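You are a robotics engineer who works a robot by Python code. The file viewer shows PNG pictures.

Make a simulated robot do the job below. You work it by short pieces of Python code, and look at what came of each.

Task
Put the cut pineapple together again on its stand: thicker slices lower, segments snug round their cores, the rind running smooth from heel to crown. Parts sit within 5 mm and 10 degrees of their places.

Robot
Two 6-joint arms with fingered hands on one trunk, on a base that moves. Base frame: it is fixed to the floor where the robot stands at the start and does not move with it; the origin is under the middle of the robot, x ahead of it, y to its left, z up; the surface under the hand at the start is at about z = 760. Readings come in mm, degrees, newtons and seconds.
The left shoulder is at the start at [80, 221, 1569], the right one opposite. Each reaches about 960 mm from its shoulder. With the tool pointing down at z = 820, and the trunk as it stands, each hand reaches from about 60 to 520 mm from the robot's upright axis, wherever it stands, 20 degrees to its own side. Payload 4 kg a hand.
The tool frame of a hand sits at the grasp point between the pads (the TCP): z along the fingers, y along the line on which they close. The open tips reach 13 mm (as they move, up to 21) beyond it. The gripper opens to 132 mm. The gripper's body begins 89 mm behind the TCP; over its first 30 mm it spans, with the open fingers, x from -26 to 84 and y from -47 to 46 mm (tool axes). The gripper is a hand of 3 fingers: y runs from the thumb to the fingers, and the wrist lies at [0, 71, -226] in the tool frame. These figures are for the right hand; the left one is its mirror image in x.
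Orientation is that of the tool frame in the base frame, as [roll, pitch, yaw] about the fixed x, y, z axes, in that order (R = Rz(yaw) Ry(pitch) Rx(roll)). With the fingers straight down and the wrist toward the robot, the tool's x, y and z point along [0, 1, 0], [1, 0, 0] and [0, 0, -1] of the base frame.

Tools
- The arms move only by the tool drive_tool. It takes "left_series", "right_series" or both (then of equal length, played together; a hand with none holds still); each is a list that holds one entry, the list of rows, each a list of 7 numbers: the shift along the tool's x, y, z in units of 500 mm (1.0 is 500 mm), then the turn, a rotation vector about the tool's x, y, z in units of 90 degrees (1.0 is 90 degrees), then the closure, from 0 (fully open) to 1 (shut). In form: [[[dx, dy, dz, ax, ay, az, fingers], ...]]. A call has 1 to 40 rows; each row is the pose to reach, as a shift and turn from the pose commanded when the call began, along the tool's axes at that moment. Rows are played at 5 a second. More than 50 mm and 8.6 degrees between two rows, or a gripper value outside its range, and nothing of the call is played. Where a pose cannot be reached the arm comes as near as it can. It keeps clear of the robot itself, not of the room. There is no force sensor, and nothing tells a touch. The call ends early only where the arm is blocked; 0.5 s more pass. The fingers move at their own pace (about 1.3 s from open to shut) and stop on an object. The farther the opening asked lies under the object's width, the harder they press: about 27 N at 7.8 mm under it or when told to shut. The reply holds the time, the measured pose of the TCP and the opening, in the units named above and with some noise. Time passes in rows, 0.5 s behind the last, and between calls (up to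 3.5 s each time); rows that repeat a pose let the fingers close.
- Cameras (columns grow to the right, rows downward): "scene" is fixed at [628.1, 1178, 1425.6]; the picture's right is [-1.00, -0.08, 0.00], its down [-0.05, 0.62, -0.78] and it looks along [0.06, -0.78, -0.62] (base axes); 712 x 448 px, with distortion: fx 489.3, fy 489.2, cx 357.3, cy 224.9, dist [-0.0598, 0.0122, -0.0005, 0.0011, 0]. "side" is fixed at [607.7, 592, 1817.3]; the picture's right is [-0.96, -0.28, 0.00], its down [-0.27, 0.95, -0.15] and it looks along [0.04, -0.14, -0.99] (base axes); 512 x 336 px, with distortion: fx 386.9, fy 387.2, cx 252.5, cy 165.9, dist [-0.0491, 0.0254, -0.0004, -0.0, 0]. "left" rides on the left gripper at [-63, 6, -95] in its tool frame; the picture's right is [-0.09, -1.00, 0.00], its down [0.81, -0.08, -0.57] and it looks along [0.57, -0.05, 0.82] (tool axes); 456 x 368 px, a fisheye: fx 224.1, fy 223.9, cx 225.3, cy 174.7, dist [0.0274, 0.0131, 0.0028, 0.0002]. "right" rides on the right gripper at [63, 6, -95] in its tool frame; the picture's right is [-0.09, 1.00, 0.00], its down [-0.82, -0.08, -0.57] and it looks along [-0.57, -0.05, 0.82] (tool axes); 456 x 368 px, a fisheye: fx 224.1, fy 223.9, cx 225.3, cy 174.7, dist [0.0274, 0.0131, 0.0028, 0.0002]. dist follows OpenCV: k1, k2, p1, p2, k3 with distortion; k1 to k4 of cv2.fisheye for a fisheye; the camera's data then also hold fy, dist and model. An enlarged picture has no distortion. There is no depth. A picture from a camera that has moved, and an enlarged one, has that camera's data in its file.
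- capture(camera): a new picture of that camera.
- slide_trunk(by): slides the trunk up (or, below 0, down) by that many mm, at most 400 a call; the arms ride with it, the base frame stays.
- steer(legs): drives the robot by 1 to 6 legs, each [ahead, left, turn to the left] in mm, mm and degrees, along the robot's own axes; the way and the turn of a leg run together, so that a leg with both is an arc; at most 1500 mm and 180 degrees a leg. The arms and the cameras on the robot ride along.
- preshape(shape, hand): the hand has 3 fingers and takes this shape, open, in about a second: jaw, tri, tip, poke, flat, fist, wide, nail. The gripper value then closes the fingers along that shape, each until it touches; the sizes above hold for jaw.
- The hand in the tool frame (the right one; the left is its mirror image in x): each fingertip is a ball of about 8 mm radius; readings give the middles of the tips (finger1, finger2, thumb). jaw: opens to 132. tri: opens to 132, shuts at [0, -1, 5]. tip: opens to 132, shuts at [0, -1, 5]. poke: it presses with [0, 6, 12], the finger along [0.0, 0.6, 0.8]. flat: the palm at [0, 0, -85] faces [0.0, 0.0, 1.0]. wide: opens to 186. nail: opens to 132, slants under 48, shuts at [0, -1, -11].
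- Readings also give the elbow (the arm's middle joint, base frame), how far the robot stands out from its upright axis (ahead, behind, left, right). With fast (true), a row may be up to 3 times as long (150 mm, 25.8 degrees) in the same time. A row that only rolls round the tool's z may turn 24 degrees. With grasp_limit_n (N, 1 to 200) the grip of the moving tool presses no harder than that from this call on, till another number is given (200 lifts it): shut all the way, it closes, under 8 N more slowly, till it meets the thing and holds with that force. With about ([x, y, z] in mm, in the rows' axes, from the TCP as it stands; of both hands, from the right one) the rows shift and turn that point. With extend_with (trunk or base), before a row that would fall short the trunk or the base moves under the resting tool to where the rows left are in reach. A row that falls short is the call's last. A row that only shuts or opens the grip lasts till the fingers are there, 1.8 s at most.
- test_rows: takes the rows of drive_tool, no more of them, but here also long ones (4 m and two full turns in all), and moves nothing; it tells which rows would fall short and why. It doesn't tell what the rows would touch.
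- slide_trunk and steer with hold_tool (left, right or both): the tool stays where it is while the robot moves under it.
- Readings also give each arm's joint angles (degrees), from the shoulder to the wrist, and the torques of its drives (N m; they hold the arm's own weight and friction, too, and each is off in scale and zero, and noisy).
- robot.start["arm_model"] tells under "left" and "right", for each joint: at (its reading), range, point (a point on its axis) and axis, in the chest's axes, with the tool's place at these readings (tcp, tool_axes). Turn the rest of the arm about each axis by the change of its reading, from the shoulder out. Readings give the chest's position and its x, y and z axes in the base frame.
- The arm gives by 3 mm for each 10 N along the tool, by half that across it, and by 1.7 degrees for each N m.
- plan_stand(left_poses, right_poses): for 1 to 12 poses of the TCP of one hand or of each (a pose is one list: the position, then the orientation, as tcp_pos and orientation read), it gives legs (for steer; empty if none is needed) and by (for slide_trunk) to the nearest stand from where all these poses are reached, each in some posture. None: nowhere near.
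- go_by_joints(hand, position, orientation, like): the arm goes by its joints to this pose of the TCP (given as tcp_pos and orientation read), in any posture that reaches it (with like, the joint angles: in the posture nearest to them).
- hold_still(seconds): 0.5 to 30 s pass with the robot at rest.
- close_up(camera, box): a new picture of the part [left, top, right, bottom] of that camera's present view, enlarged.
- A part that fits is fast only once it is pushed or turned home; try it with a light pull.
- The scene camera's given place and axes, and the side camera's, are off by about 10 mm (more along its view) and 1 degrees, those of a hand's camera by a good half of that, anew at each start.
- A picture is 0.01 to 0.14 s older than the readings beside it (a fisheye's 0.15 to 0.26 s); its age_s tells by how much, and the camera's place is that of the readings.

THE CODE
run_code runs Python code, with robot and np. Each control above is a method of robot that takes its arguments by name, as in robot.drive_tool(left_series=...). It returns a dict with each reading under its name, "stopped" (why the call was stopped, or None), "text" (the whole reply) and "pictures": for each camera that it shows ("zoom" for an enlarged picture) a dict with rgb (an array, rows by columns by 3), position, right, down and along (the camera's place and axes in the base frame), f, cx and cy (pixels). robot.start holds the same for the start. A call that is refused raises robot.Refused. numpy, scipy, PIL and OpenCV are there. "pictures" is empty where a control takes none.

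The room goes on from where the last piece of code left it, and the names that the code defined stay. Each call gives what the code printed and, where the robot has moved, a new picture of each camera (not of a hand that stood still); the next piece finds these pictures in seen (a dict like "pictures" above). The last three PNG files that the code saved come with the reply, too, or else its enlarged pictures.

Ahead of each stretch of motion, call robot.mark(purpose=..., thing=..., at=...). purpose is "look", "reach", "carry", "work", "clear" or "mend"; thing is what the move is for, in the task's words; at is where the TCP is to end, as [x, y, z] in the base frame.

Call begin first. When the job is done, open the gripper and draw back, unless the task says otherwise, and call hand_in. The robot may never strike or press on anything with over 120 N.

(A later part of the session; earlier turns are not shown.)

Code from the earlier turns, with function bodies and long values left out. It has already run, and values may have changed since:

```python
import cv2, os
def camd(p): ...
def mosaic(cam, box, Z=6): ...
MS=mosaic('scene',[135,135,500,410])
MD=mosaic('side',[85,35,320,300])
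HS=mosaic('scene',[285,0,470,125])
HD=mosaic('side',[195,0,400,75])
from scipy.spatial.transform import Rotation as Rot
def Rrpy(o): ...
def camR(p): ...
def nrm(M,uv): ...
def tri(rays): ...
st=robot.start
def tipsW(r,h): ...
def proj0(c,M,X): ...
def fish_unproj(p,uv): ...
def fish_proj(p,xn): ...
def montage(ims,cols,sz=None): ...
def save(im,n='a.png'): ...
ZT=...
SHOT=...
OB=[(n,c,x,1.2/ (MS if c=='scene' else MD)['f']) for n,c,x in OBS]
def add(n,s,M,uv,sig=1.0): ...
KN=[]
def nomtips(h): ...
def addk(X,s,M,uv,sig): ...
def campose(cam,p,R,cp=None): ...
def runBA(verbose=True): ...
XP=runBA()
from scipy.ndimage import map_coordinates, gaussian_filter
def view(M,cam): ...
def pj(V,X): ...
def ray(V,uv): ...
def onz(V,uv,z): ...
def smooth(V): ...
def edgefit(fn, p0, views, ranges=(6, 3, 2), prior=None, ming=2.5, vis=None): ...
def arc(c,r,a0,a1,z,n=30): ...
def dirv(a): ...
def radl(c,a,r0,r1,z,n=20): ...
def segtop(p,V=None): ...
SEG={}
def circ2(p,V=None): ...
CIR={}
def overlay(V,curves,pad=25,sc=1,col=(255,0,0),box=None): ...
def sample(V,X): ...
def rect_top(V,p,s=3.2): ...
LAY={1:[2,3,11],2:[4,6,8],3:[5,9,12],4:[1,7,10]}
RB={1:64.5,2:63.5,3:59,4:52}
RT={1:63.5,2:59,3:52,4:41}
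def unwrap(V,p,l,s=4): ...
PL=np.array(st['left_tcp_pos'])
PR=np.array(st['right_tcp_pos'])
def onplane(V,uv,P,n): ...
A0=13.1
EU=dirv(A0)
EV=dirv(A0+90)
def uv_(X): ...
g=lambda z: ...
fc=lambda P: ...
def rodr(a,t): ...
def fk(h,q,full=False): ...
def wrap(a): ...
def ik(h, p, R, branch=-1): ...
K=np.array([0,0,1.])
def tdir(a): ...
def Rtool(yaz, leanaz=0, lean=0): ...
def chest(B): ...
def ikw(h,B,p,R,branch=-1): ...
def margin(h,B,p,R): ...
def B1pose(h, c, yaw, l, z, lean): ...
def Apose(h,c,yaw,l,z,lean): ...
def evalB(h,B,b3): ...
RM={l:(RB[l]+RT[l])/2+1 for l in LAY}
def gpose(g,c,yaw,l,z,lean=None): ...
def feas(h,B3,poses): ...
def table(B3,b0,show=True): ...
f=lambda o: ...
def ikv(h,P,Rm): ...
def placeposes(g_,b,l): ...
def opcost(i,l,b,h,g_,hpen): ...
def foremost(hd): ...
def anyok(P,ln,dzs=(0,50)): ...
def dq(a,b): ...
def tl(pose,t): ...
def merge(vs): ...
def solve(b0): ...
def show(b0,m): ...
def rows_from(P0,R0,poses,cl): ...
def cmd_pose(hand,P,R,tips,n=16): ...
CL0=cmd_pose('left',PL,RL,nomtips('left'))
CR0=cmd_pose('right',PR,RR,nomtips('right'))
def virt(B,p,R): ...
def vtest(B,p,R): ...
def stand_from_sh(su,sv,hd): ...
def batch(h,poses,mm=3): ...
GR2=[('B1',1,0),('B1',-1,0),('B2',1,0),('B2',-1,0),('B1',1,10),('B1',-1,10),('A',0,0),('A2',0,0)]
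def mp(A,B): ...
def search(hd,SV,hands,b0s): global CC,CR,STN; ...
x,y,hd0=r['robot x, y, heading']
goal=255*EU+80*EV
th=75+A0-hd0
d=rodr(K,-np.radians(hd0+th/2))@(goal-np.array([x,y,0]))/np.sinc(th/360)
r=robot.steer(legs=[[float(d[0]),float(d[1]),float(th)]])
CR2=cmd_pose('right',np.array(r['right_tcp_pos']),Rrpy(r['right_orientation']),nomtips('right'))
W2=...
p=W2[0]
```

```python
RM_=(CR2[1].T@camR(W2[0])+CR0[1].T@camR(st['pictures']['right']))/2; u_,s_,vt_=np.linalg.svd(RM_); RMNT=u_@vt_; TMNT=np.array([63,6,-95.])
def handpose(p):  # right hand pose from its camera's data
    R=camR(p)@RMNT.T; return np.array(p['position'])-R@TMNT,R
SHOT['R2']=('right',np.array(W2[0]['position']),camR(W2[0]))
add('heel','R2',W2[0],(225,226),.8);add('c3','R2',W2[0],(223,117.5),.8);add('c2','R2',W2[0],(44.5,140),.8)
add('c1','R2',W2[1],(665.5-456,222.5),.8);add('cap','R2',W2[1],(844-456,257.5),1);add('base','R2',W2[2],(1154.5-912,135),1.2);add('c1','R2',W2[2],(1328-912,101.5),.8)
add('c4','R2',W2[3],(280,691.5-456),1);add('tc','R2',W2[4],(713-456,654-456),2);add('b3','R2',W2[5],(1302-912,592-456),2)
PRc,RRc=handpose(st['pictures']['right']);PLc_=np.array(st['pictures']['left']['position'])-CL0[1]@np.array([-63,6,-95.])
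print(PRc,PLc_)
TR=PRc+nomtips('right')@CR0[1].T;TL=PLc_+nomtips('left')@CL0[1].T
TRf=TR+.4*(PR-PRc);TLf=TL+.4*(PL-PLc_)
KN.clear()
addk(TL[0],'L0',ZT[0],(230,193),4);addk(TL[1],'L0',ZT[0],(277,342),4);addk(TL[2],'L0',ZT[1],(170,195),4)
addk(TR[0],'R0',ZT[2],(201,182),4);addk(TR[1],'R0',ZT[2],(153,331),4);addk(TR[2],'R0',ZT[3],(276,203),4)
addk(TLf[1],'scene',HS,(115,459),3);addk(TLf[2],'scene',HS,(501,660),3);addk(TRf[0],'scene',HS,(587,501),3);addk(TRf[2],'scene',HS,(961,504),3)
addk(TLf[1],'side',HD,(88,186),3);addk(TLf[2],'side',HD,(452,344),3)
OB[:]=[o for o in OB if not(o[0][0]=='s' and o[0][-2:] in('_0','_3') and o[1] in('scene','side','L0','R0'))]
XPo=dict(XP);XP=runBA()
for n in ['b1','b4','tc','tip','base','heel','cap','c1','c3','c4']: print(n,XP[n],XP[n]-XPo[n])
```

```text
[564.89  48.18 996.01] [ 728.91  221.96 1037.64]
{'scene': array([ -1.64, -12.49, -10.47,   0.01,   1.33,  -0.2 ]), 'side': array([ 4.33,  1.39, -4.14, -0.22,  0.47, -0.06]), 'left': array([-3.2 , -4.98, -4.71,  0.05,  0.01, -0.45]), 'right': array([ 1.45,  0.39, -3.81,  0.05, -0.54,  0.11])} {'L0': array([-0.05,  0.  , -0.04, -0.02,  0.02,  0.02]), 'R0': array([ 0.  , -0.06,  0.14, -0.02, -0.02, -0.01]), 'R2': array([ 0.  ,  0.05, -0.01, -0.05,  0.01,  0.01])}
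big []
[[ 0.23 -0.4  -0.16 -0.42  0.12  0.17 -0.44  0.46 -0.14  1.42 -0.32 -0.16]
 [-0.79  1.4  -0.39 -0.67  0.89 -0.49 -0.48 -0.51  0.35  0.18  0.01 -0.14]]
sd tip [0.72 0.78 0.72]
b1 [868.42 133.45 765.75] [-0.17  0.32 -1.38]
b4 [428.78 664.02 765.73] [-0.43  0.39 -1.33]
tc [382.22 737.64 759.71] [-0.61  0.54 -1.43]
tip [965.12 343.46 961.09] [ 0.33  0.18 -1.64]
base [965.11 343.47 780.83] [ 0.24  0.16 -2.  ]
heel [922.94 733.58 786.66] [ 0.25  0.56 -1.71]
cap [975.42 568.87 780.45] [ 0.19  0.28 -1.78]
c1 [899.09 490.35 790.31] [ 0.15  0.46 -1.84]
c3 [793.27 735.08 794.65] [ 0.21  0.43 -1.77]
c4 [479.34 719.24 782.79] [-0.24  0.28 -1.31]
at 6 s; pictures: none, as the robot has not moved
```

```python
VS=view(MS,'scene');VD=view(MD,'side')
ZT_=759.7;ZBD=765.7
TH={1:35.0,2:30.8,3:27.0,4:23.1}
LOF={i:l for l in LAY for i in LAY[l]}
for i in SEG:
    p0=SEG[i].copy();p0[4]-=1.5
    p,e,n=edgefit(segtop,p0,[VS,VD],ranges=(4,3,2),prior=lambda q:[(q[3]-58.5)*30,(q[6]-13.65)*30]); SEG[i]=p; print(i,p,'th',round(p[4]-ZBD,1),round(e,2))
for n in CIR:
    p0=CIR[n].copy();p0[:3]=XP[n]
    p,e,m=edgefit(circ2,p0,[VS,VD],ranges=(4,3,2)); CIR[n]=p; print(n,p,'h',round(p[2]-ZT_,1),round(e,2))
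ROD=XP['tip'].copy()
def rimphase(V,c,z,r0,r1):
    a=np.radians(np.arange(0,360,1.));rr=np.linspace(r0,r1,12)[:,None]
    X=np.stack([c[0]+rr*np.cos(a),c[1]+rr*np.sin(a),np.full((12,360),z)],-1);I=sample(V,X).astype(float)
    s=(I[...,0]-I[...,1]).mean(0);F=(s*np.exp(1j*15*a)).sum();return np.degrees(np.angle(F))/15-A0,abs(F)/360
print('heel eyes',rimphase(VD,CIR['heel'],CIR['heel'][2],62.5,64.5),rimphase(VS,CIR['heel'],CIR['heel'][2],62.5,64.5),'cap eyes',rimphase(VD,CIR['cap'],ZT_+1.5,36,39.5))
BS=(256.8,77.9,74.85)
ZL=np.array([1440,1460,1480,1500,1520,1540,1560,1580]);STN=np.array([BS+(z,) for z in ZL]);CC=np.array([chest(B)[0] for B in STN]);CR=np.array([chest(B)[1] for B in STN])
ZB={1:807.8,2:842.9,3:873.7,4:900.7}
def f2(o): return ('%d-%d(%d)'%(ZL[o[0]][0]-1000,ZL[o[0]][-1]-1000,o[1][o[0]][0,5]) if o[0].any() else '-').ljust(15)
print(' '*6,''.join(f'{g_[0]}{g_[1]:+d}/{g_[2]}'.ljust(15) for g_ in GR2))
for l in LAY:
    for i in LAY[l]: print(f'S{i:<5}',''.join(f2(batch('right',[tl(gpose(g_,SEG[i],SEG[i][2]-A0,l,783+d),g_[2]) for d in (0,45)],3)) for g_ in GR2))
    for b in (100,220,340): print(f' b{b:<4}',''.join(f2(batch('right',[tl(p,g_[2]) for p in placeposes(g_,b,l)],3)) for g_ in GR2))
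```

```text
1 [ 777.9   192.69 -105.93   60.57  788.64   40.44   13.65] th 22.9 0.41
2 [629.15 177.7    3.14  58.5  800.2   63.97  13.65] th 34.5 0.2
3 [729.16 289.57 -14.93  58.5  799.99  64.15  13.65] th 34.3 0.27
4 [597.95 300.26 -78.41  58.5  796.41  57.67  13.65] th 30.7 0.22
5 [ 788.34  426.21 -173.96   58.5   792.25   50.14   13.65] th 26.6 0.24
6 [655.62 380.07 130.18  58.51 796.15  57.28  13.65] th 30.5 0.19
7 [507.52 374.36   2.11  58.5  788.75  40.05  13.65] th 23.1 0.24
8 [687.89 495.03  97.09  58.5  796.22  57.19  13.66] th 30.5 0.24
9 [536.06 535.12 -84.23  58.51 792.88  52.09  13.66] th 27.2 0.26
10 [ 741.15  666.84 -162.53   58.5   788.61   39.94   13.65] th 22.9 0.24
11 [597.34 636.17  -7.88  58.5  800.41  61.8   13.65] th 34.7 0.23
12 [520.29 567.19 103.29  58.5  792.36  50.27  13.65] th 26.7 0.26
c1 [899.04 490.22 790.17  12.99   4.1 ] h 30.5 0.01
c2 [823.22 653.12 786.5   13.02   4.1 ] h 26.8 0.24
c3 [793.42 735.04 794.68  13.     4.12] h 35.0 0.23
c4 [479.46 719.33 782.63  13.     4.08] h 22.9 0.24
heel [923.5  733.33 786.03  64.6    4.11] h 26.3 0.49
cap [975.68 568.79 780.16  20.12   4.1 ] h 20.5 0.25
heel eyes (np.float64(-25.089261386549772), np.float64(1.764795501603343)) (np.float64(-25.002948044268287), np.float64(1.9794838043132794)) cap eyes (np.float64(-5.716537183560338), np.float64(4.059698772063099))
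       B1+1/0         B1-1/0         B2+1/0         B2-1/0         B1+1/10        B1-1/10        A+0/0          A2+0/0         
S2     580-580(26)    560-580(-40)   440-580(-125)  -              520-580(30)    500-580(-47)   -              440-580(167)   
S3     520-580(56)    580-580(-12)   440-580(-103)  440-580(162)   480-580(62)    540-580(-12)   -              440-580(-148)  
S11    440-520(96)    480-520(29)    440-480(-67)   440-580(-120)  440-520(101)   440-540(36)    440-460(59)    440-560(-100)  
 b100  440-520(-52)   440-520(-113)  440-580(104)   -              440-560(-56)   440-500(-118)  440-480(-75)   440-540(86)    
 b220  440-580(161)   440-580(93)    -              440-560(-64)   440-580(164)   440-580(100)   440-580(111)   480-560(-42)   
 b340  -              -              440-480(-111)  440-540(158)   -              -              -              440-440(-156)  
S4     440-580(98)    440-580(40)    520-580(-40)   440-580(-72)   440-580(112)   440-580(48)    -              440-580(-68)   
S6     520-580(-30)   440-580(-97)   440-580(106)   480-580(60)    440-580(-40)   440-580(-105)  460-580(-62)   440-580(90)    
S8     540-540(0)     460-540(-69)   580-580(167)   440-580(93)    520-580(-2)    440-560(-75)   -              440-580(130)   
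 b100  460-540(-55)   440-560(-117)  440-580(108)   -              440-580(-60)   440-560(-121)  440-500(-83)   440-560(87)    
 b220  440-580(164)   440-580(98)    -              460-580(-67)   440-580(166)   440-580(104)   440-580(121)   540-580(-39)   
 b340  -              -              440-540(-116)  440-580(161)   460-460(53)    -              -              440-480(-156)  
S5     440-580(-102)  -              480-580(51)    560-560(0)     440-580(-111)  -              440-580(-124)  520-580(26)    
S9     440-580(-163)  440-580(107)   580-580(5)     520-580(-40)   440-580(-167)  440-580(118)   440-580(131)   540-580(-18)   
S12    540-540(8)     500-560(-44)   440-580(-159)  440-580(108)   520-580(9)     460-580(-51)   -              440-580(152)   
 b100  520-560(-56)   440-580(-119)  440-580(112)   520-520(47)    500-580(-62)   440-580(-123)  440-540(-88)   440-580(89)    
 b220  460-580(167)   440-580(105)   -              500-580(-67)   540-580(168)   440-580(109)   440-580(126)   560-580(-39)   
 b340  -              -              440-580(-118)  440-580(163)   500-520(50)    -              -              440-520(-157)  
S1     -              -              520-580(-41)   440-580(-94)   440-580(120)   440-580(64)    -              440-580(-74)   
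S7     440-580(73)    560-580(20)    440-580(-67)   440-580(-119)  440-580(83)    500-580(25)    520-580(41)    440-580(-95)   
S10    440-500(-90)   440-540(-160)  440-480(63)    -              440-500(-96)   440-520(-164)  440-540(-114)  440-440(38)    
 b100  540-580(-58)   440-580(-122)  440-580(114)   540-540(47)    520-580(-63)   440-580(-126)  440-560(-92)   440-580(90)    
 b220  500-580(167)   440-580(108)   -              540-580(-65)   580-580(167)   440-580(111)   440-580(131)   -              
 b340  -              -              440-580(-120)  440-580(164)   520-560(52)    -              -              440-540(-157)
at 6 s; pictures: none, as the robot has not moved
```

```python
from scipy.ndimage import gaussian_filter1d
G=dict(P=CR2[0],R=CR2[1],c=0.0,z=1569.4,W=132.,off=np.zeros(3))
LOG=[]
def S(p,yaz,leanaz=0,lean=0,w=132): return np.r_[p,yaz,lean*np.cos(np.radians(leanaz)),lean*np.sin(np.radians(leanaz)),w]
def sR(s): return Rtool(s[3],np.degrees(np.arctan2(s[5],s[4])),np.hypot(s[4],s[5]))
def toS(p,R,w,near=None):
    up=-R[:,2];ln=np.degrees(np.arccos(np.clip(up[2],-1,1)));la=np.degrees(np.arctan2(up[1],up[0]))-A0
    y=rodr(np.cross(K,tdir(la)),-np.radians(ln))@R[:,1];ya=np.degrees(np.arctan2(y[1],y[0]))-A0
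    if near is not None: ya=near+wrap(ya-near)
    return S(p,ya,la,ln,w)
def mod(s,dp=0,w=None,dz=0):
    s=s.copy();s[:3]+=dp;s[2]+=dz
    if w is not None: s[6]=w
    return s
def traj(s0,keys,sig=.13,rot=38):
    T=[0];SS=[s0]
    for s,v in keys:
        a=SS[-1];ang=np.degrees(np.linalg.norm(np.r_[np.radians(s[3]-a[3]),np.radians(s[4:6]-a[4:6])]))
        T.append(T[-1]+max(np.linalg.norm(s[:3]-a[:3])/v,ang/rot,abs(s[6]-a[6])/90,.02));SS.append(s)
    SS=np.array(SS);pad=2*sig;n=int(np.ceil((T[-1]+2*pad)/.2-.3));tt=np.linspace(-pad,T[-1]+pad,n*20+1)
    X=np.stack([np.interp(tt,T,SS[:,j]) for j in range(7)],1);X=gaussian_filter1d(X,sig/(tt[1]-tt[0]),axis=0,mode='nearest')
    X[-1]=SS[-1];return X[20::20],X[::4]
def tipz(w): return float(np.interp(w,*TZ))
TZ=([0,15,30,45,60,75,100,132,186],[5,8.5,11,12.5,13,12.7,10.5,5,-13])
def handpts(w):
    y=w/2+8;tz=tipz(w);P=[];r=[];nm=[]
    for x,sg_,n in((12,1,'f1'),(-12,1,'f2'),(0,-1,'th')):
        dip=np.interp(y,[8,36,74,102],[14,39,70.5,90]);pip=np.interp(y,[8,36,74,102],[28,43,59,70])
        J=np.array([[x,sg_*y,tz],[x,sg_*dip,tz-21],[x,sg_*pip,tz-54],[x,sg_*31,-88]]);rr=[8,9,11,11]
        for a in range(3):
            for t in np.linspace(0,1,6)[:-1]: P.append(J[a]+t*(J[a+1]-J[a]));r.append(rr[a]+t*(rr[a+1]-rr[a]));nm.append(n+('tip' if a==0 else 'link'))
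    for p,q,n in[((0,20,-112),27,'palm'),((0,0,-112),28,'palm'),((0,-20,-112),27,'palm'),((0,-12,-130),33,'palm'),((0,10,-152),36,'flange'),((0,35,-182),38,'flange'),((0,71,-226),58,'wrist'),
        ((55,6,-102),13,'cam'),((72,6,-102),13,'cam'),((60,6,-120),14,'cam'),((72,6,-122),13,'cam'),((40,6,-130),12,'cam'),((-33,0,-110),10,'box'),((-33,0,-128),10,'box')]: P.append(p);r.append(q);nm.append(n)
    return np.array(P,float),np.array(r,float),nm
def sd_round(X,c,z0,z1,r0,r1):
    rho=np.linalg.norm(X[:,:2]-c[:2],axis=1);sl=(r1-r0)/(z1-z0)
    a=(rho-(r0+sl*(np.clip(X[:,2],z0,z1)-z0)))/np.hypot(1,sl);b=np.maximum(z0-X[:,2],X[:,2]-z1)
    return np.hypot(np.maximum(a,0),np.maximum(b,0))+np.minimum(np.maximum(a,b),0)
def sd_seg(X,c,yaw,l,z0):
    d=X[:,:2]-c[:2];e=dirv(yaw)[:2];x=d@e;y=np.abs(d@np.array([-e[1],e[0]]));rho=np.hypot(x,y)
    sl=(RT[l]-RB[l])/TH[l];R=RB[l]+1+sl*np.clip(X[:,2]-z0,0,TH[l]);ca,sa=np.cos(np.radians(58.5)),np.sin(np.radians(58.5))
    t=x*ca+y*sa;n=-x*sa+y*ca
    a=np.where(n>0,np.hypot(n,t-np.clip(t,13.65,R)),np.maximum(np.maximum((rho-R)/np.hypot(1,sl),13.65-rho),n))
    b=np.maximum(z0-X[:,2],X[:,2]-z0-TH[l]);return np.hypot(np.maximum(a,0),np.maximum(b,0))+np.minimum(np.maximum(a,b),0)
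OBJ={f'S{i}':('seg',SEG[i][:2].copy(),SEG[i][2],LOF[i],ZBD) for i in SEG}
for n in('c1','c2','c3','c4'): OBJ[n]=('rnd',CIR[n][:2].copy(),ZT_,CIR[n][2],13,13)
OBJ.update(heel=('rnd',CIR['heel'][:2],ZT_,786.2,50,65),cap=('rnd',CIR['cap'][:2],ZT_,780.2,41,20),crown=('rnd',np.array([831.4,568]),ZT_,878,46,40),
  stand=('rnd',ROD[:2],ZT_,781,84,84),rod=('rnd',ROD[:2],781,ROD[2],3,3))
def sdo(o,X): return sd_seg(X,*o[1:]) if o[0]=='seg' else sd_round(X,*o[1:])
def sd_all(X,skip=()):
    u=X@EU;v=X@EV;D={n:sdo(o,X) for n,o in OBJ.items() if n not in skip}
    D['table']=np.where(u>500,X[:,2]-np.where((u>562)&(u<882)&(v>-73)&(v<555),ZBD,ZT_),999);D['wall']=1160-u;return D
def objpts(o):
    if o[0]=='seg':
        _,c,yaw,l,z=o;return np.vstack([x for zz,R in((z,RB[l]),(z+TH[l]/2,RM[l]),(z+TH[l],RT[l])) for x in segtop([c[0],c[1],yaw,58.5,zz,R,13.65])]+[arc(c,RB[l]*.6,yaw-50,yaw+50,z,8)])
    _,c,z0,z1,r0,r1=o;return np.vstack([arc(c,r0,0,350,z0,36),arc(c,r1,0,350,z1,36),arc(c,r0*.6,0,330,z0,12)])
def check(X,held=None,skip=(),lim=12,z=None):
    B=BS+(z or G['z'],);c,Rc=chest(B);best={};Q=[]
    for k_,s in enumerate(X):
        R=sR(s);P,r,nm=handpts(s[6]);P=s[:3]+P@R.T;q,D=ikw('right',B,s[:3],R);Q.append(np.r_[q if q is not None else np.full(6,np.nan),D])
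        if q is not None:
            pts=c+fk('right',q,True)[2]@Rc.T;F=pts[4]+np.linspace(0,1,8)[1:,None]*(pts[2]-pts[4]);P=np.vstack([P,F]);r=np.r_[r,np.full(7,65)];nm=nm+['arm']*7
        if held is not None: P=np.vstack([P,s[:3]+held@R.T]);r=np.r_[r,np.zeros(len(held))];nm=nm+['held']*len(held)
        for n,d in sd_all(P,skip).items():
            d=d-r
            for grp in (slice(0,len(P)-(0 if held is None else len(held))),slice(len(P)-(0 if held is None else len(held)),None)):
                dd=d[grp]
                if len(dd) and dd.min()<lim:
                    j=dd.argmin();key=(n,'held' if nm[grp][j]=='held' else 'hand')
                    if key not in best or dd[j]<best[key][0]: best[key]=(round(float(dd[j]),1),nm[grp][j],round(k_/len(X),2))
    Q=np.array(Q);print(' near:',{k[0]+('*' if k[1]=='held' else ''):v for k,v in best.items()});print(' q min',np.nanmin(Q,0).round(),'max',np.nanmax(Q,0).round(),'end',Q[-1].round(),'unreach',np.isnan(Q[:,0]).sum())
def cur(near=None): return toS(G['P']+G['off'],G['R'],G['W']*(1-G['c']),near)
def mkrows(X): return rows_from(G['P'],G['R'],[(s[:3]-G['off'],sR(s)) for s in X],np.clip(1-X[:,6]/G['W'],0,1))
def plan(keys,near=None,held=None,skip=(),test=True,**kw):
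    X,Xd=traj(cur(near),keys,**kw);print('rows',len(X));check(Xd,held,skip)
    if test: print(' ',robot.test_rows(right_series=[mkrows(X)[:40]])['text'].split('\n')[0])
    return X
def status(r):
    p=robot.capture(camera='right')['pictures']['right'];Pa,Ra=handpose(p);G['Pa'],G['Ra']=Pa,Ra;G['z']=r['chest position'][2];G['r']=r
    G['tips']=np.array(r['right_fingertips']);LOG.append((G['P'].copy(),G['R'].copy(),Pa,Ra,r))
    print('stopped',r['stopped'],'t',r['clock'],'cam-cmd',Pa-G['P'],Rot.from_matrix(Ra@G['R'].T).as_rotvec(degrees=True),'read-cmd',np.array(r['right_tcp_pos'])-G['P'],'w',r['right_gripper_width'],'trunk',G['z']);print('  tips',r['right_fingertips'],'q',r['right_joint angles'])
def run(X,**kw):
    while len(X):
        rows=mkrows(X[:40]);r=robot.drive_tool(right_series=[rows],**kw);s=X[:40][-1];X=X[40:]
        G['P']=s[:3]-G['off'];G['R']=sR(s);G['c']=rows[-1][6]
        if r['stopped'] or 'short' in r['text']: print('!!',r['text']);break
    status(r);return r
def resync():
    o=cmd_pose('right',G['P'],G['R'],G.get('tips',nomtips('right')),n=12);print('resync',o[0]-G['P'],Rot.from_matrix(o[1]@G['R'].T).as_rotvec(degrees=True),round(o[3],2));return o
HT=np.r_[CIR['heel'][:2],786.1]
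def heelS(top,a,w): s=S(top,a-90,a,29,w);s[:3]+=5.0*sR(s)[:,2];return s
for a in (200,215,230):
    for z in (1320,1350,1380):
        s=heelS(HT,a,132);print(a,z,ikw('right',BS+(z,),s[:3],sR(s)),[ikw('right',BS+(z,),s2[:3],sR(s2))[0].round() for s2 in (heelS(np.r_[ROD[:2],1010],a-19,132),heelS(np.r_[ROD[:2],808],a-19,132))])
```

```text
200 1320 (array([ 30.58,  47.55,  28.68, -49.52, -76.72, -42.74]), np.float64(713.5454734752399)) [array([  63.,   20.,  117.,  -48., -108.,  -96.]), array([ 63.,   7.,  97., -45., -86., -73.])]
200 1350 (None, np.float64(728.3633745133399)) [array([  63.,   17.,  115.,  -47., -105.,  -92.]), array([ 63.,   7.,  92., -45., -82., -69.])]
200 1380 (None, np.float64(744.0962759938496)) [array([  63.,   14.,  113.,  -46., -102.,  -89.]), array([ 63.,   7.,  88., -46., -79., -66.])]
215 1320 (array([ 32.62,  38.71,  45.14, -47.24, -69.15, -60.35]), np.float64(691.3775230303764)) [array([  67.,   17.,  120.,  -37., -101., -107.]), array([ 67.,   4., 100., -38., -74., -87.])]
215 1350 (array([ 32.62,  41.38,  35.07, -49.63, -64.24, -54.33]), np.float64(706.6604148861561)) [array([  67.,   14.,  118.,  -36.,  -97., -104.]), array([ 67.,   4.,  96., -39., -70., -84.])]
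215 1380 (None, np.float64(722.8658275105621)) [array([  67.,   12.,  116.,  -36.,  -93., -101.]), array([ 67.,   4.,  91., -40., -67., -80.])]
230 1320 (array([ 35.38,  34.31,  52.85, -41.27, -59.1 , -77.01]), np.float64(676.0718698651375)) [array([  71.,   16.,  122.,  -24.,  -95., -118.]), array([  71.,    3.,  102.,  -26.,  -64., -104.])]
230 1350 (array([ 35.38,  35.91,  44.96, -44.06, -54.47, -71.92]), np.float64(691.6930213891122)) [array([  71.,   13.,  120.,  -24.,  -90., -116.]), array([  71.,    2.,   98.,  -28.,  -60., -102.])]
230 1380 (array([ 35.38,  39.19,  33.77, -48.59, -48.99, -64.63]), np.float64(708.2409889676355)) [array([  71.,   11.,  118.,  -24.,  -86., -114.]), array([ 71.,   2.,  93., -29., -56., -99.])]
at 6 s; pictures: none, as the robot has not moved
```

```python
AH=223;DZ=1569.4-1355
sH=heelS(HT,AH,132)
hov=mod(sH,dz=65+DZ)
X=plan([(hov,220)],near=75)
check(np.array([mod(sH,dz=d,w=186) for d in np.linspace(65+DZ,65,10)]),z=1355)
check(np.array([mod(sH,dz=d,w=w) for d,w in zip(np.linspace(65,0,10),np.linspace(186,150,10))]),z=1355,lim=25)
```

```text
rows 19
 near: {}
 q min [ -26.   23.   33.  -43. -129.  -73.  612.] max [ 34.  45.  76.  18. -68.  28. 709.] end [ 34.  35.  57. -43. -68. -73. 668.] unreach 0
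  right hand would fall short: row 2, 3, 4, 5, 6, 7, 8, 9, 10, 11, 12, 13, 14, 15, 16, 17, 18, 19 (row 2: joint 5 at its end (1 is at the shoulder); short by 28.0 mm and 2.0 degrees; another posture of the arm reaches the last pose; with extend_with the robot looks for a place from which the rows are in reach)
 near: {}
 q min [ 34.  35.  57. -43. -92. -94. 599.] max [ 34.  43.  80. -39. -68. -73. 668.] end [ 34.  35.  57. -43. -68. -73. 668.] unreach 0
 near: {'wall': (20.3, 'thtip', 0.0), 'crown': (18.0, 'cam', 0.9), 'heel': (5.1, 'f1tip', 0.9), 'table': (9.1, 'f1tip', 0.9)}
 q min [ 34.  35.  40. -48. -68. -73. 668.] max [ 34.  38.  57. -43. -58. -63. 700.] end [ 34.  38.  40. -48. -58. -63. 700.] unreach 0
at 6 s; pictures: scene, side
```

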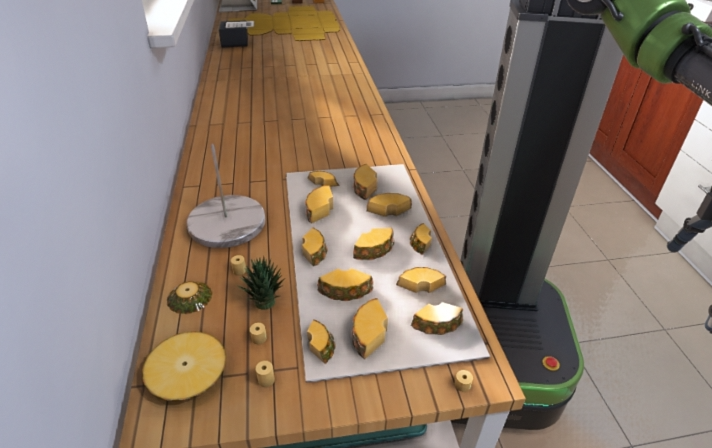

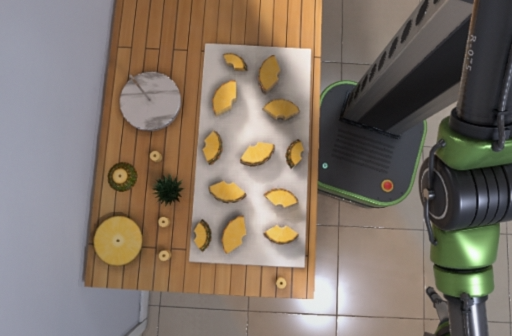

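```python
def qof(s,z=None): return ikw('right',BS+(z or G['z'],),s[:3],sR(s))[0]
def sof(q,w,near,z=None):
    c,Rc=chest(BS+(z or G['z'],));p,R=fk('right',q);return toS(c+Rc@p,Rc@R,w,near)
def jkeys(s0,s1,v=220,n=8):
    q0,q1=qof(s0),qof(s1);out=[];near=s0[3]
    for t in np.linspace(0,1,n+1)[1:-1]:
        s=sof(q0+t*(q1-q0),s0[6]+t*(s1[6]-s0[6]),near);near=s[3];out.append((s,v))
    s1=s1.copy();s1[3]=near+wrap(s1[3]-near);return out+[(s1,v)]
X=plan(jkeys(cur(75),hov),near=75);print(X[::4,:3])
t_=robot.test_rows(right_series=[mkrows(X)])
if 'every row is in reach' in t_:
    robot.mark(purpose='reach',thing='heel of the pineapple',at=sH[:3].tolist())
    r=run(X)
    r=robot.preshape(shape='wide',hand='right');G['W']=186.;G['c']=0
    r=robot.slide_trunk(by=float(1355-G['z']));print(r['text'])
    G['P']=G['P']+K*(r['chest position'][2]-G['z']);status(r)
    o=resync()
```

```text
rows 21
 near: {}
 q min [ -26.   35.   33.  -43. -114.  -73.  668.] max [ 34.  45.  57.  18. -68.  28. 709.] end [ 34.  35.  57. -43. -68. -73. 668.] unreach 0
  every row is in reach
[[ 206.71  704.86  997.72]
 [ 327.91  802.25  994.54]
 [ 490.99  861.58 1006.35]
 [ 664.02  859.18 1025.17]
 [ 826.79  799.59 1045.59]
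 [ 924.85  735.34 1061.13]]
stopped None t 11.4 cam-cmd [-0.56 -1.58 -0.02] [ 0.2   0.21 -0.13] read-cmd [ 0.35  0.46 -0.33] w 131.8 trunk 1569.4
  tips [[12.0, 74.1, 5.0], [-12.7, 73.8, 4.8], [-0.5, -75.0, 4.4]] q [34.6, 34.5, 0.0, 58.5, -42.0, -68.5, -74.4]
clock: 15.3
left_tcp_pos: [36.4, 871.0, 825.5]
left_orientation: [151.4, 0.1, 178.0]
left_gripper_width: 132.1
left_shape: jaw
left_fingertips: [[-11.8, 73.6, 5.0], [13.3, 74.8, 4.6], [0.0, -75.3, 4.4]]
left_joint angles: [0.0, 36.8, 0.0, 56.5, 0.1, -104.6, 0.0]
left_joint torques: [0.81, 21.53, 0.51, 6.67, -0.06, 0.07, 0.02]
left_elbow: [20.2, 475.8, 1073.3]
right_tcp_pos: [923.0, 734.8, 848.3]
right_orientation: [179.7, 28.9, -124.1]
right_gripper_width: 184.5
right_shape: wide
right_fingertips: [[11.8, 103.1, -13.5], [-12.2, 103.1, -13.1], [0.6, -101.5, -14.8]]
right_joint angles: [34.5, 34.5, 0.0, 58.5, -42.0, -68.5, -74.4]
right_joint torques: [0.26, 19.91, 0.69, 7.74, -0.49, 0.37, -0.08]
right_elbow: [600.0, 403.5, 1069.7]
trunk travel left (down, up): [-607.0, 233.0]
robot x, y, heading: [232.5, 134.1, 87.9]
stands out: [807.0, 290.0, 291.0, 770.0]
chest position: [231.7, 140.7, 1354.8]
chest axes: [[0.0352, 0.9994, -0.0037], [-0.9994, 0.0352, 0.001], [0.0011, 0.0037, 1.0]]
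stopped None t 15.3 cam-cmd [-0.75 -0.78  0.69] [ 0.2   0.21 -0.13] read-cmd [-1.85 -0.54  1.77] w 184.5 trunk 1354.8
  tips [[11.8, 103.1, -13.5], [-12.2, 103.1, -13.1], [0.6, -101.5, -14.8]] q [34.5, 34.5, 0.0, 58.5, -42.0, -68.5, -74.4]
resync [-0.59 -0.17  0.03] [ 0.02 -0.03  0.02] 0.25
at 16 s; pictures: scene, right, left, side
```

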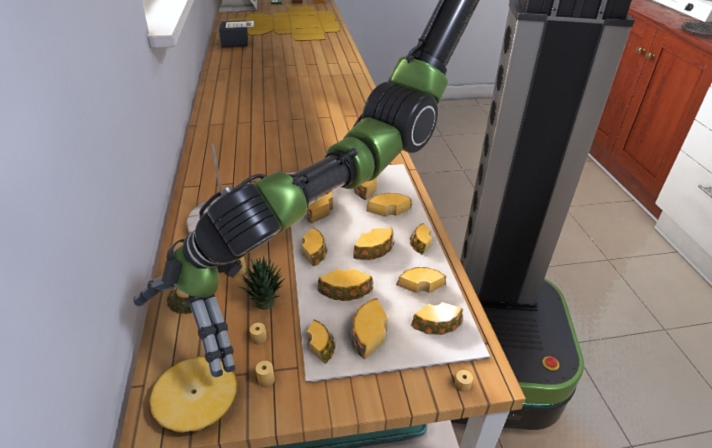

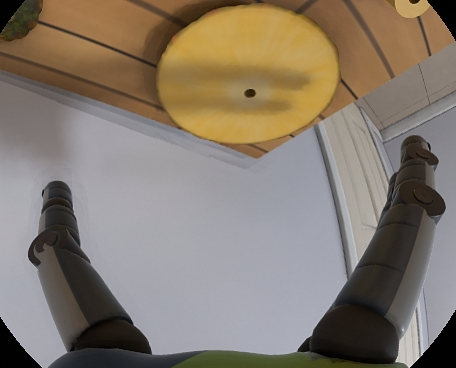

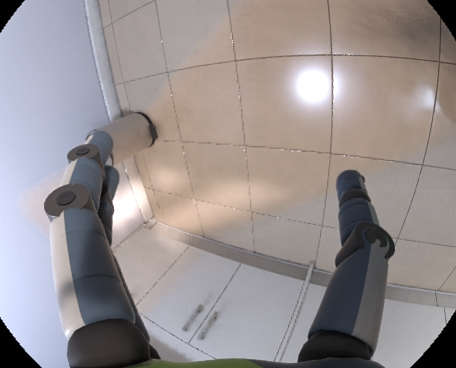

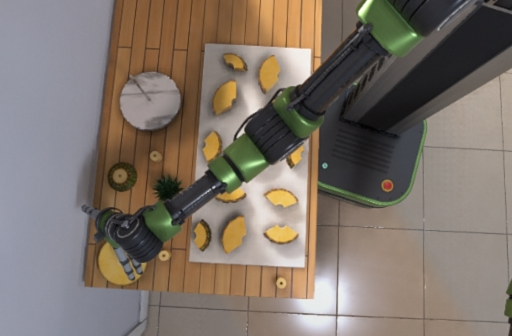

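```python
G['P'],G['R']=o[0],o[1]
def zoomat(cam,X,rad,pre=None):
    # enlarged picture round world point X, about rad mm to each side
    if cam=='right':
        p=robot.capture(camera='right')['pictures']['right'] if pre is None else pre
        V=view(p,cam);y=(X-V['p'])@V['R'];u=fish_proj(p,y[:2]/y[2])[0];W,H=456,368;hw=hh=max(p['f']*np.arctan(rad/np.linalg.norm(y)),20)
    else:
        p=st['pictures'][cam];V=view(p,cam);y=(X-V['p'])@V['R'];xn=y[:2]/y[2];r2=xn@xn;u=xn*(1+p['dist'][0]*r2+p['dist'][1]*r2*r2)*p['f']+V['c']
        H,W=p['rgb'].shape[:2];hh=max(p['f']*rad/y[2],H/16);hw=hh*W/H*.9
    b=[int(max(u[0]-hw,0)),int(max(u[1]-hh,0)),int(min(u[0]+hw,W)),int(min(u[1]+hh,H))]
    return view(robot.close_up(camera=cam,box=b)['pictures']['zoom'],cam)
Vs_=view(seen['scene'],'scene')
hx=HT+50*EV
Vs=[zoomat(c,hx,85) for c in('scene','side','right')]
x0=onz(Vs[0],pj(Vs[0],hx),786.1)
save(montage([v['img'] for v in Vs],3))
```

```text
at 16 s; pictures: none, as the robot has not moved
```

View /workdir/runs/start0/a.png

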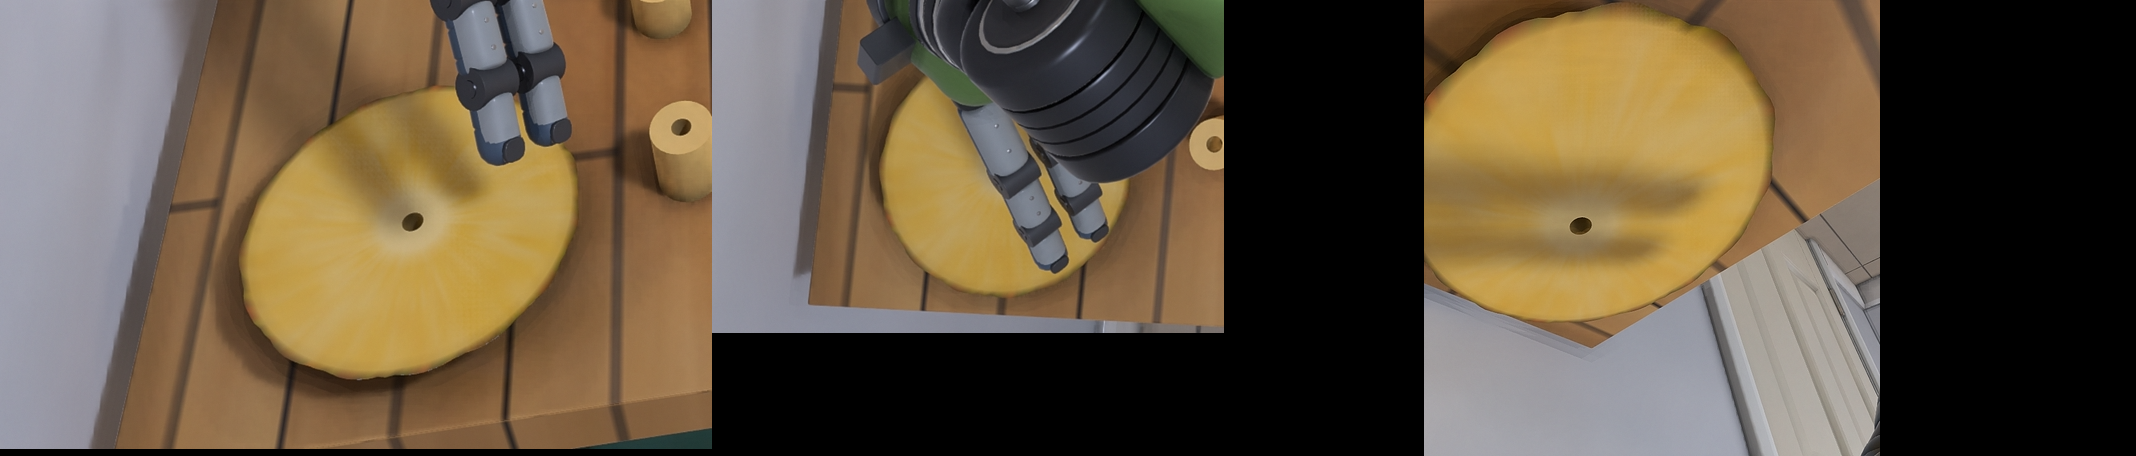

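```python
x0=onz(Vs[0],(412.5,221.5),786.1);x1=onz(Vs[2],(1580-1424,225.5),786.1);print(x0,x1,tri([ray(Vs[0],(412.5,221.5)),ray(Vs[2],(1580-1424,225.5))]),uv_(x0))
def hole(p,V=None): return [arc(p[:2],4.1,0,345,p[2],24)]
for v in (Vs[0],Vs[2]): print(edgefit(hole,x0 if v is Vs[0] else x1,[v],ranges=(4,2),prior=lambda q:[]if 0 else [(q[2]-786.1)*1.])) 
def edgefix(fn,p0,free,views,**kw):
    p0=np.array(p0,float);free=list(free)
    def full(q): p=p0.copy();p[free]=q;return p
    q,e,n=edgefit(lambda q,V:fn(full(q),V),p0[free],views,**kw);return full(q),round(e,2),n
print(edgefix(hole,x0,[0,1],[Vs[0]]),edgefix(hole,x1,[0,1],[Vs[2]]))
print('heel eyes',rimphase(Vs[0],x0,786.1,62.5,64.5))
def changed():
    a=seen['scene']['rgb'].astype(float);b=st['pictures']['scene']['rgb'].astype(float)
    return np.clip(np.abs(a-b)*3,0,255).astype(np.uint8)[130:420,130:500]
save(cv2.resize(changed(),None,fx=2,fy=2),'b.png')
for a in (215,223,235):
    for z in (1300,1330,1355):
        s=heelS(x0,a,132);print(a,z,ikw('right',BS+(z,),s[:3],sR(s)))
```

```text
[892.44 781.16 786.1 ] [910.81 749.63 786.1 ] [910.79 765.59 764.28] [1046.26  558.56]
(array([892.53, 781.11, 786.09]), np.float64(0.020450384002366637), 28)
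(array([910.72, 749.58, 786.31]), np.float64(0.028731333250095435), 28)
(array([892.53, 781.12, 786.1 ]), np.float64(0.01), 26) (array([910.82, 749.76, 786.1 ]), np.float64(0.02), 26)
heel eyes (np.float64(-20.36284803272408), np.float64(1.4699422893074465))
215 1300 (array([ 27.78,  44.53,  37.91, -48.18, -71.75, -55.81]), np.float64(702.900707152971))
215 1330 (array([ 27.78,  48.97,  24.12, -50.96, -65.68, -48.18]), np.float64(717.1021313115741))
215 1355 (None, np.float64(729.6680881819818))
223 1300 (array([ 29.04,  40.94,  44.51, -45.95, -67.07, -64.88]), np.float64(692.4955649294632))
223 1330 (array([ 29.04,  43.37,  34.87, -48.46, -62.17, -59.03]), np.float64(706.9060546228415))
223 1355 (array([ 29.04,  49.1 ,  19.25, -53.07, -55.89, -50.09]), np.float64(719.6500692989462))
235 1300 (array([ 31.25,  37.56,  50.56, -40.52, -59.26, -78.52]), np.float64(680.9366961737363))
235 1330 (array([ 31.25,  39.12,  42.69, -43.27, -54.56, -73.49]), np.float64(695.5866925203923))
235 1355 (array([ 31.25,  41.74,  33.52, -46.86, -49.93, -67.62]), np.float64(708.5343315542339))
at 16 s; pictures: b.png
```

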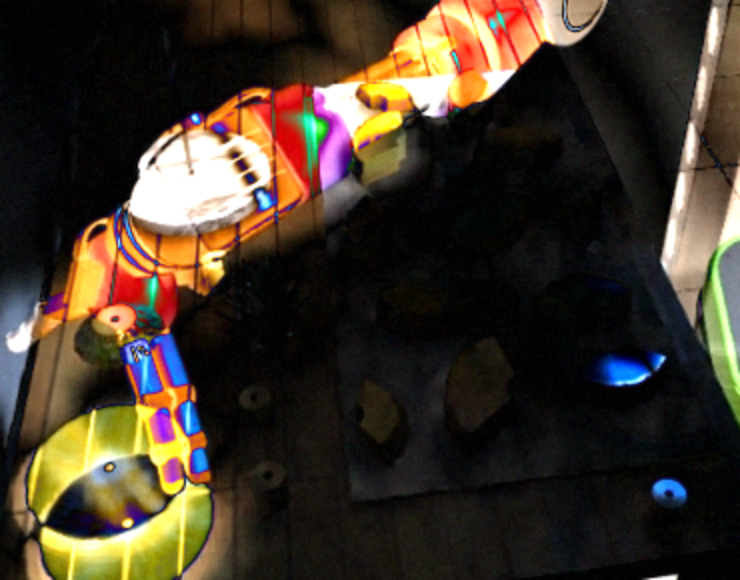

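```python
r=robot.hold_still(seconds=0.6);status(r)
Vs=[zoomat(c,x0,85) for c in('scene','side','right')]
print([v['p'] for v in Vs])
def findhole(V,X,rad=25):
    a,b=np.meshgrid(np.arange(-rad,rad,.25),np.arange(-rad,rad,.25));I=sample(V,np.stack([X[0]+a,X[1]+b,np.full_like(a,X[2])],-1)).astype(np.float32)[...,0]
    d=gaussian_filter(I,9)-gaussian_filter(I,22);d[gaussian_filter((I<3).astype(float),10)>.02]=0;j=np.unravel_index(d.argmin(),d.shape)
    return edgefix(hole,[X[0]+a[j],X[1]+b[j],X[2]],[0,1],[V],ranges=(8,4,2))
print(findhole(Vs[0],x0),findhole(Vs[2],x0,45))
vc=zoomat('right',CIR['c3'][:3],25);print('c3',CIR['c3'][:3],findhole(vc,CIR['c3'][:3],10))
save(montage([Vs[0]['img'],Vs[2]['img'],vc['img']],3))
```

```text
stopped None t 16.2 cam-cmd [-0.47 -1.88  0.56] [ 0.19  0.24 -0.23] read-cmd [-1.16 -0.57  1.24] w 184.5 trunk 1355.3
  tips [[11.8, 103.1, -13.5], [-12.2, 103.1, -13.1], [0.6, -101.5, -14.8]] q [34.5, 34.6, 0.0, 58.2, -42.0, -68.3, -74.2]
[array([ 629.7 , 1178.54, 1441.9 ]), array([ 602.99,  592.72, 1821.18]), array([859.21, 651.  , 901.69])]
(array([891.51, 782.89, 786.1 ]), np.float64(0.02), 26) (array([891.39, 781.22, 786.1 ]), np.float64(0.05), 26)
c3 [793.42 735.04 794.68] (array([793.14, 732.51, 794.68]), np.float64(0.26), 26)
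at 16 s; pictures: scene, side
```

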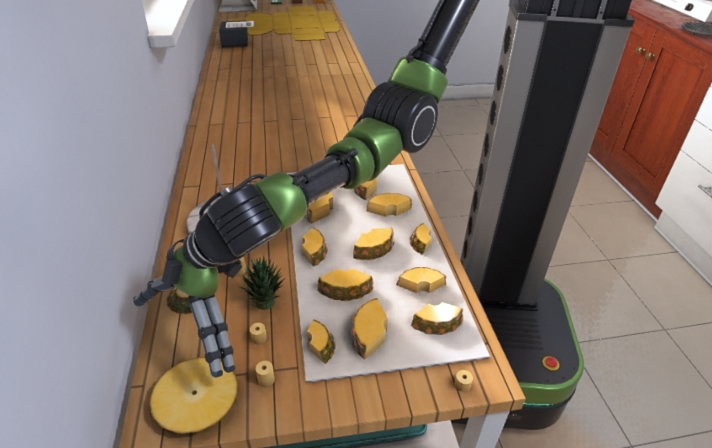

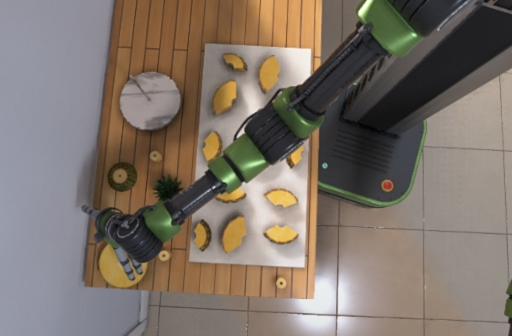

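```python
HT=np.array([891.5,782.7,786.1]);OBJ['heel']=('rnd',HT[:2],ZT_,786.2,50,65)
print('heel eyes',rimphase(Vs[0],HT,786.1,62.5,64.5))
AH=240;sH=heelS(HT,AH,152)
X=plan([(mod(sH,dz=32,w=168),140),(sH,70)],near=135)
if 'every row is in reach' in robot.test_rows(right_series=[mkrows(X)]):
    robot.mark(purpose='reach',thing='heel of the pineapple',at=sH[:3].tolist())
    r=run(X)
    Vs=[zoomat(c,HT+10*K,100) for c in('scene','side')]
    print(findhole(Vs[0],HT));save(montage([v['img'] for v in Vs],2))
```

```text
heel eyes (np.float64(-20.02221812665808), np.float64(1.3118925754429864))
rows 8
 near: {'heel': (5.9, 'f1tip', 0.98), 'table': (9.7, 'f1tip', 0.98)}
 q min [ 32.  35.  35. -44. -68. -79. 667.] max [ 34.  41.  57. -40. -46. -73. 706.] end [ 32.  41.  35. -44. -46. -74. 706.] unreach 0
  every row is in reach
stopped None t 18.3 cam-cmd [ 1.06 -2.32 -1.38] [-0.22 -0.1  -0.08] read-cmd [-0.    0.28  0.67] w 149.5 trunk 1355.3
  tips [[11.5, 83.7, -0.6], [-12.4, 84.8, -0.9], [-0.2, -86.0, -1.9]] q [32.5, 39.7, 0.0, 38.1, -43.3, -47.3, -75.3]
(array([891.52, 782.85, 786.1 ]), np.float64(0.13), 26)
at 18 s; pictures: scene, right, side, a.png
```

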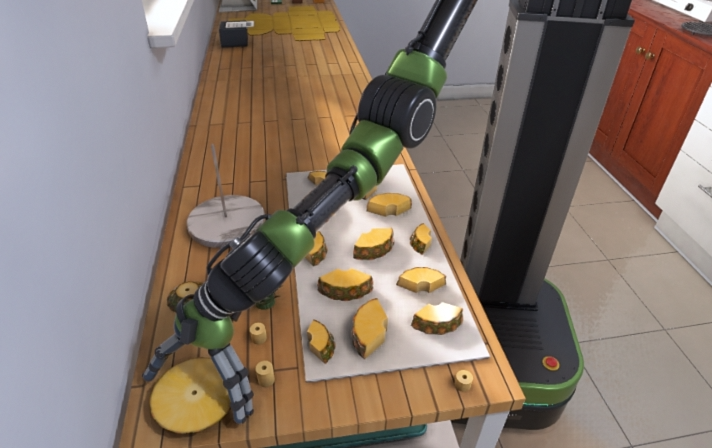

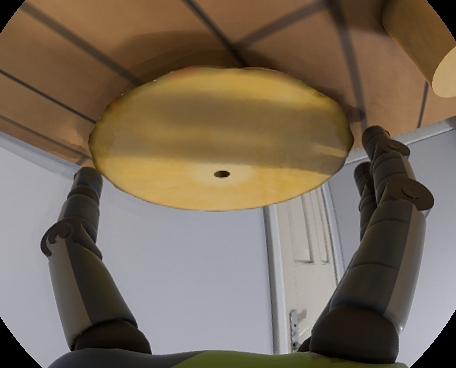

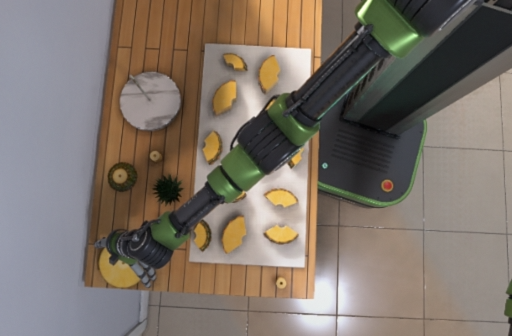

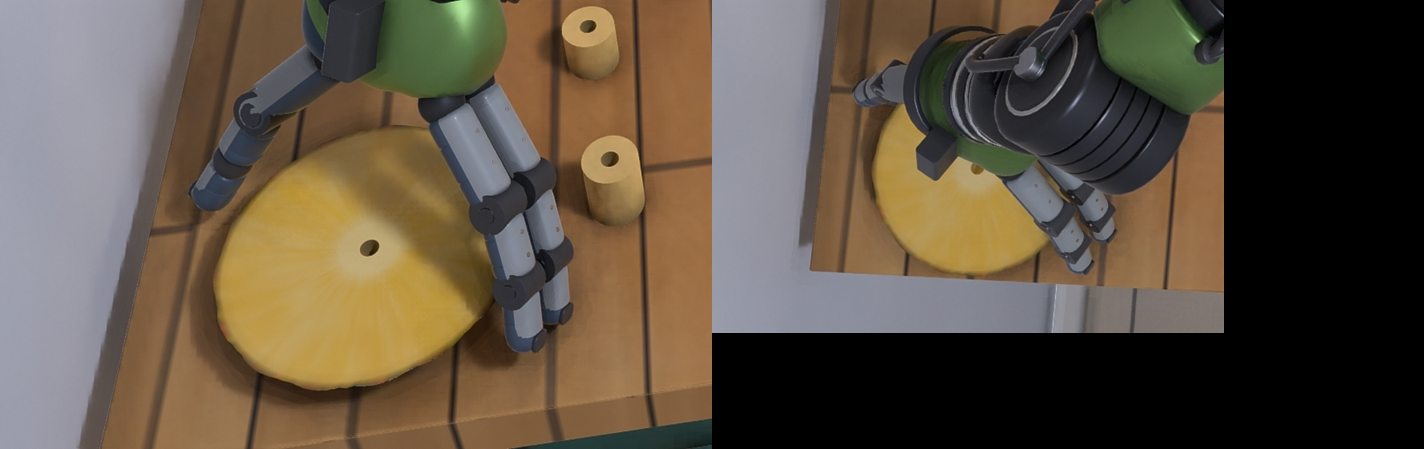

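```python
def grip(c,limit=None,n=1):
    kw={} if limit is None else dict(grasp_limit_n=limit)
    r=robot.drive_tool(right_series=[[[0,0,0,0,0,0,float(c)]]*n],**kw);G['c']=c;status(r);return r
def showtips(V,sc=1):
    im=V['img'].copy()
    for t in G['tips']:
        X=G['P']+G['R']@t;u=pj(V,X);rr=8*V['f']/((X-V['p'])@V['R'][:,2]);cv2.circle(im,tuple(np.round(u*16).astype(int)),int(rr*16),(255,0,0),1,cv2.LINE_AA,4)
    return im
r=grip(1.0,18)
Vs=[zoomat(c,HT+10*K,90) for c in('scene','side')]
print(findhole(Vs[0],HT));save(montage([showtips(v) for v in Vs],2))
```

```text
stopped None t 20.2 cam-cmd [-0.66 -2.2  -0.8 ] [-0.3  -0.27 -0.09] read-cmd [-1.2  -0.32  0.97] w 126.2 trunk 1355.7
  tips [[12.8, 67.3, 6.5], [-12.2, 67.6, 6.1], [-0.4, -68.6, 5.4]] q [32.4, 39.7, 0.0, 38.2, -43.4, -47.3, -75.3]
(array([889.98, 783.47, 786.1 ]), np.float64(0.28), 26)
at 20 s; pictures: scene, right, side, a.png
```

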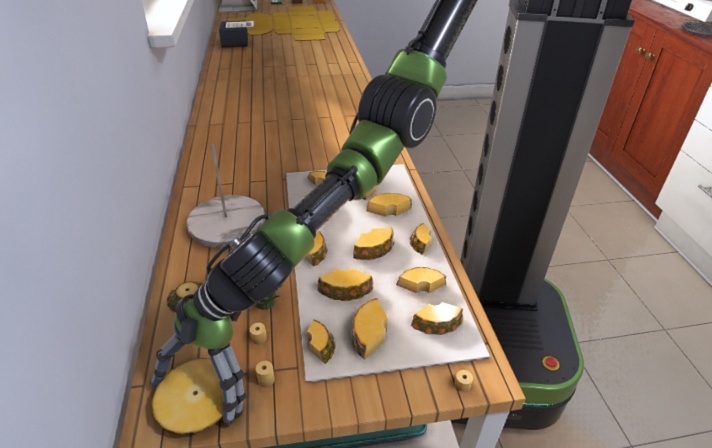

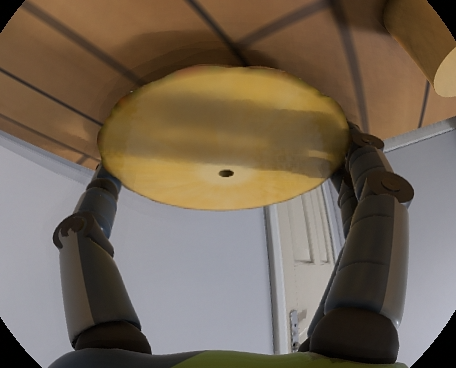

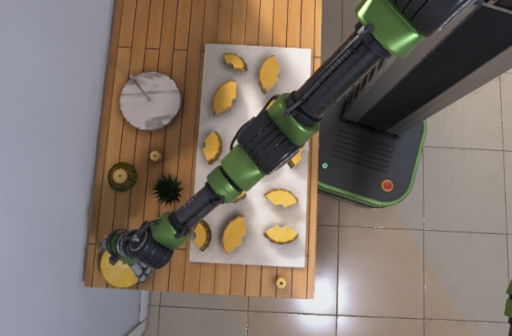

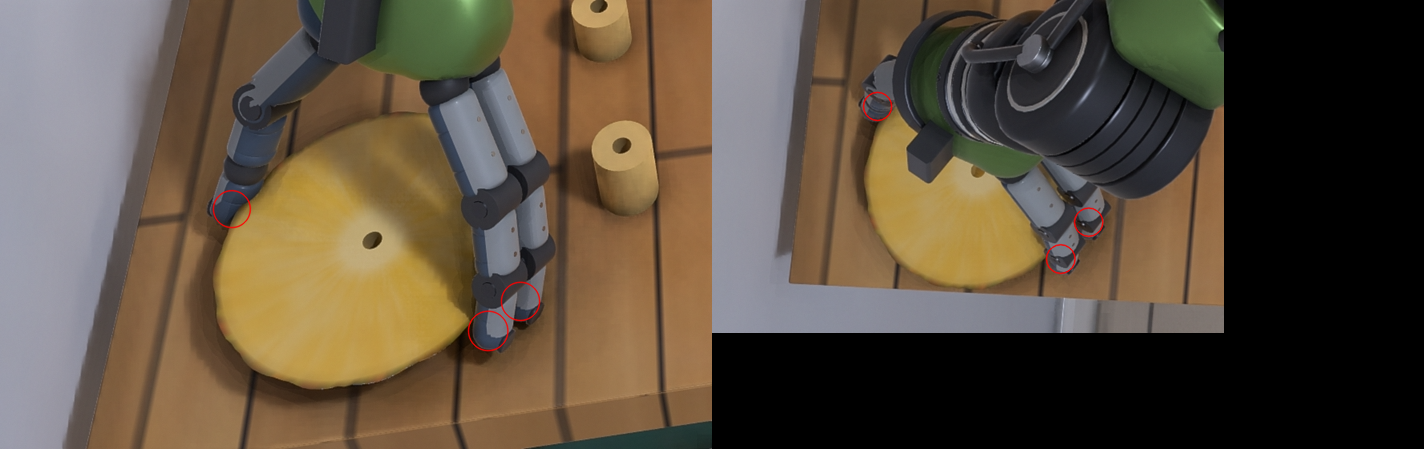

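```python
_hp=handpts
def handpts(w): return _hp(G['hold'] if (w<1 and G.get('hold')) else w)
G['hold']=120
def inhand(o): return (objpts(o)-G['P'])@G['R']
OBJ['heel']=('rnd',np.array([890,783.4]),ZT_,786.2,50,65);HELD=inhand(OBJ['heel'])
AR=AH-48
sR_=heelS(np.r_[ROD[:2],ROD[2]+26.4+12],AR,0)
robot.mark(purpose='carry',thing='heel of the pineapple',at=heelS(np.r_[ROD[:2],807.5],AR,0)[:3].tolist())
X=plan([(mod(cur(150),dz=30),60)],near=150,held=HELD,skip=('heel',))
r=run(X)
def disc(p,V=None,R=64.4):
    n=np.array([np.tan(np.radians(p[3])),np.tan(np.radians(p[4])),1]);n/=np.linalg.norm(n);a=np.cross(n,[0,1,0.]);a/=np.linalg.norm(a);b=np.cross(n,a)
    f=lambda r,m:p[:3]+r*(np.cos(np.linspace(0,6.2,m))[:,None]*a+np.sin(np.linspace(0,6.2,m))[:,None]*b)
    return [f(R,90),f(4.1,30)]
hx=np.array([890,783.4,816.1])
Vs=[zoomat(c,hx,80) for c in('scene','side','right')]
print(findhole(Vs[0],hx),findhole(Vs[2],hx))
o=edgefit(disc,np.r_[hx,0,0],Vs,ranges=(8,4,2));print(o)
save(montage([overlay(v,disc(o[0]),box=(0,0,999,999)) for v in Vs[::2]],2))
```

```text
rows 5
 near: {'table': (2.1, 'f1tip', 0.0), 'table*': (0.1, 'held', 0.0)}
 q min [ 32.  38.  35. -44. -52. -80. 691.] max [ 32.  41.  45. -40. -46. -74. 706.] end [ 32.  38.  45. -40. -52. -80. 691.] unreach 0
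  every row is in reach
stopped None t 21.6 cam-cmd [-0.23 -2.02 -1.81] [-0.34 -0.04 -0.05] read-cmd [-1.   -1.22 -0.03] w 126.2 trunk 1355.8
  tips [[12.8, 67.3, 6.5], [-11.4, 67.0, 7.0], [0.0, -68.7, 6.0]] q [32.5, 37.2, 0.0, 47.8, -39.3, -52.7, -81.6]
(array([888.6 , 784.12, 816.1 ]), np.float64(0.27), 26) (array([888.3, 776.8, 816.1]), np.float64(0.52), 26)
(array([889.66, 782.54, 813.5 ,   1.29,   0.74]), np.float64(0.6161632002010018), 241)
at 22 s; pictures: scene, right, side, a.png
```

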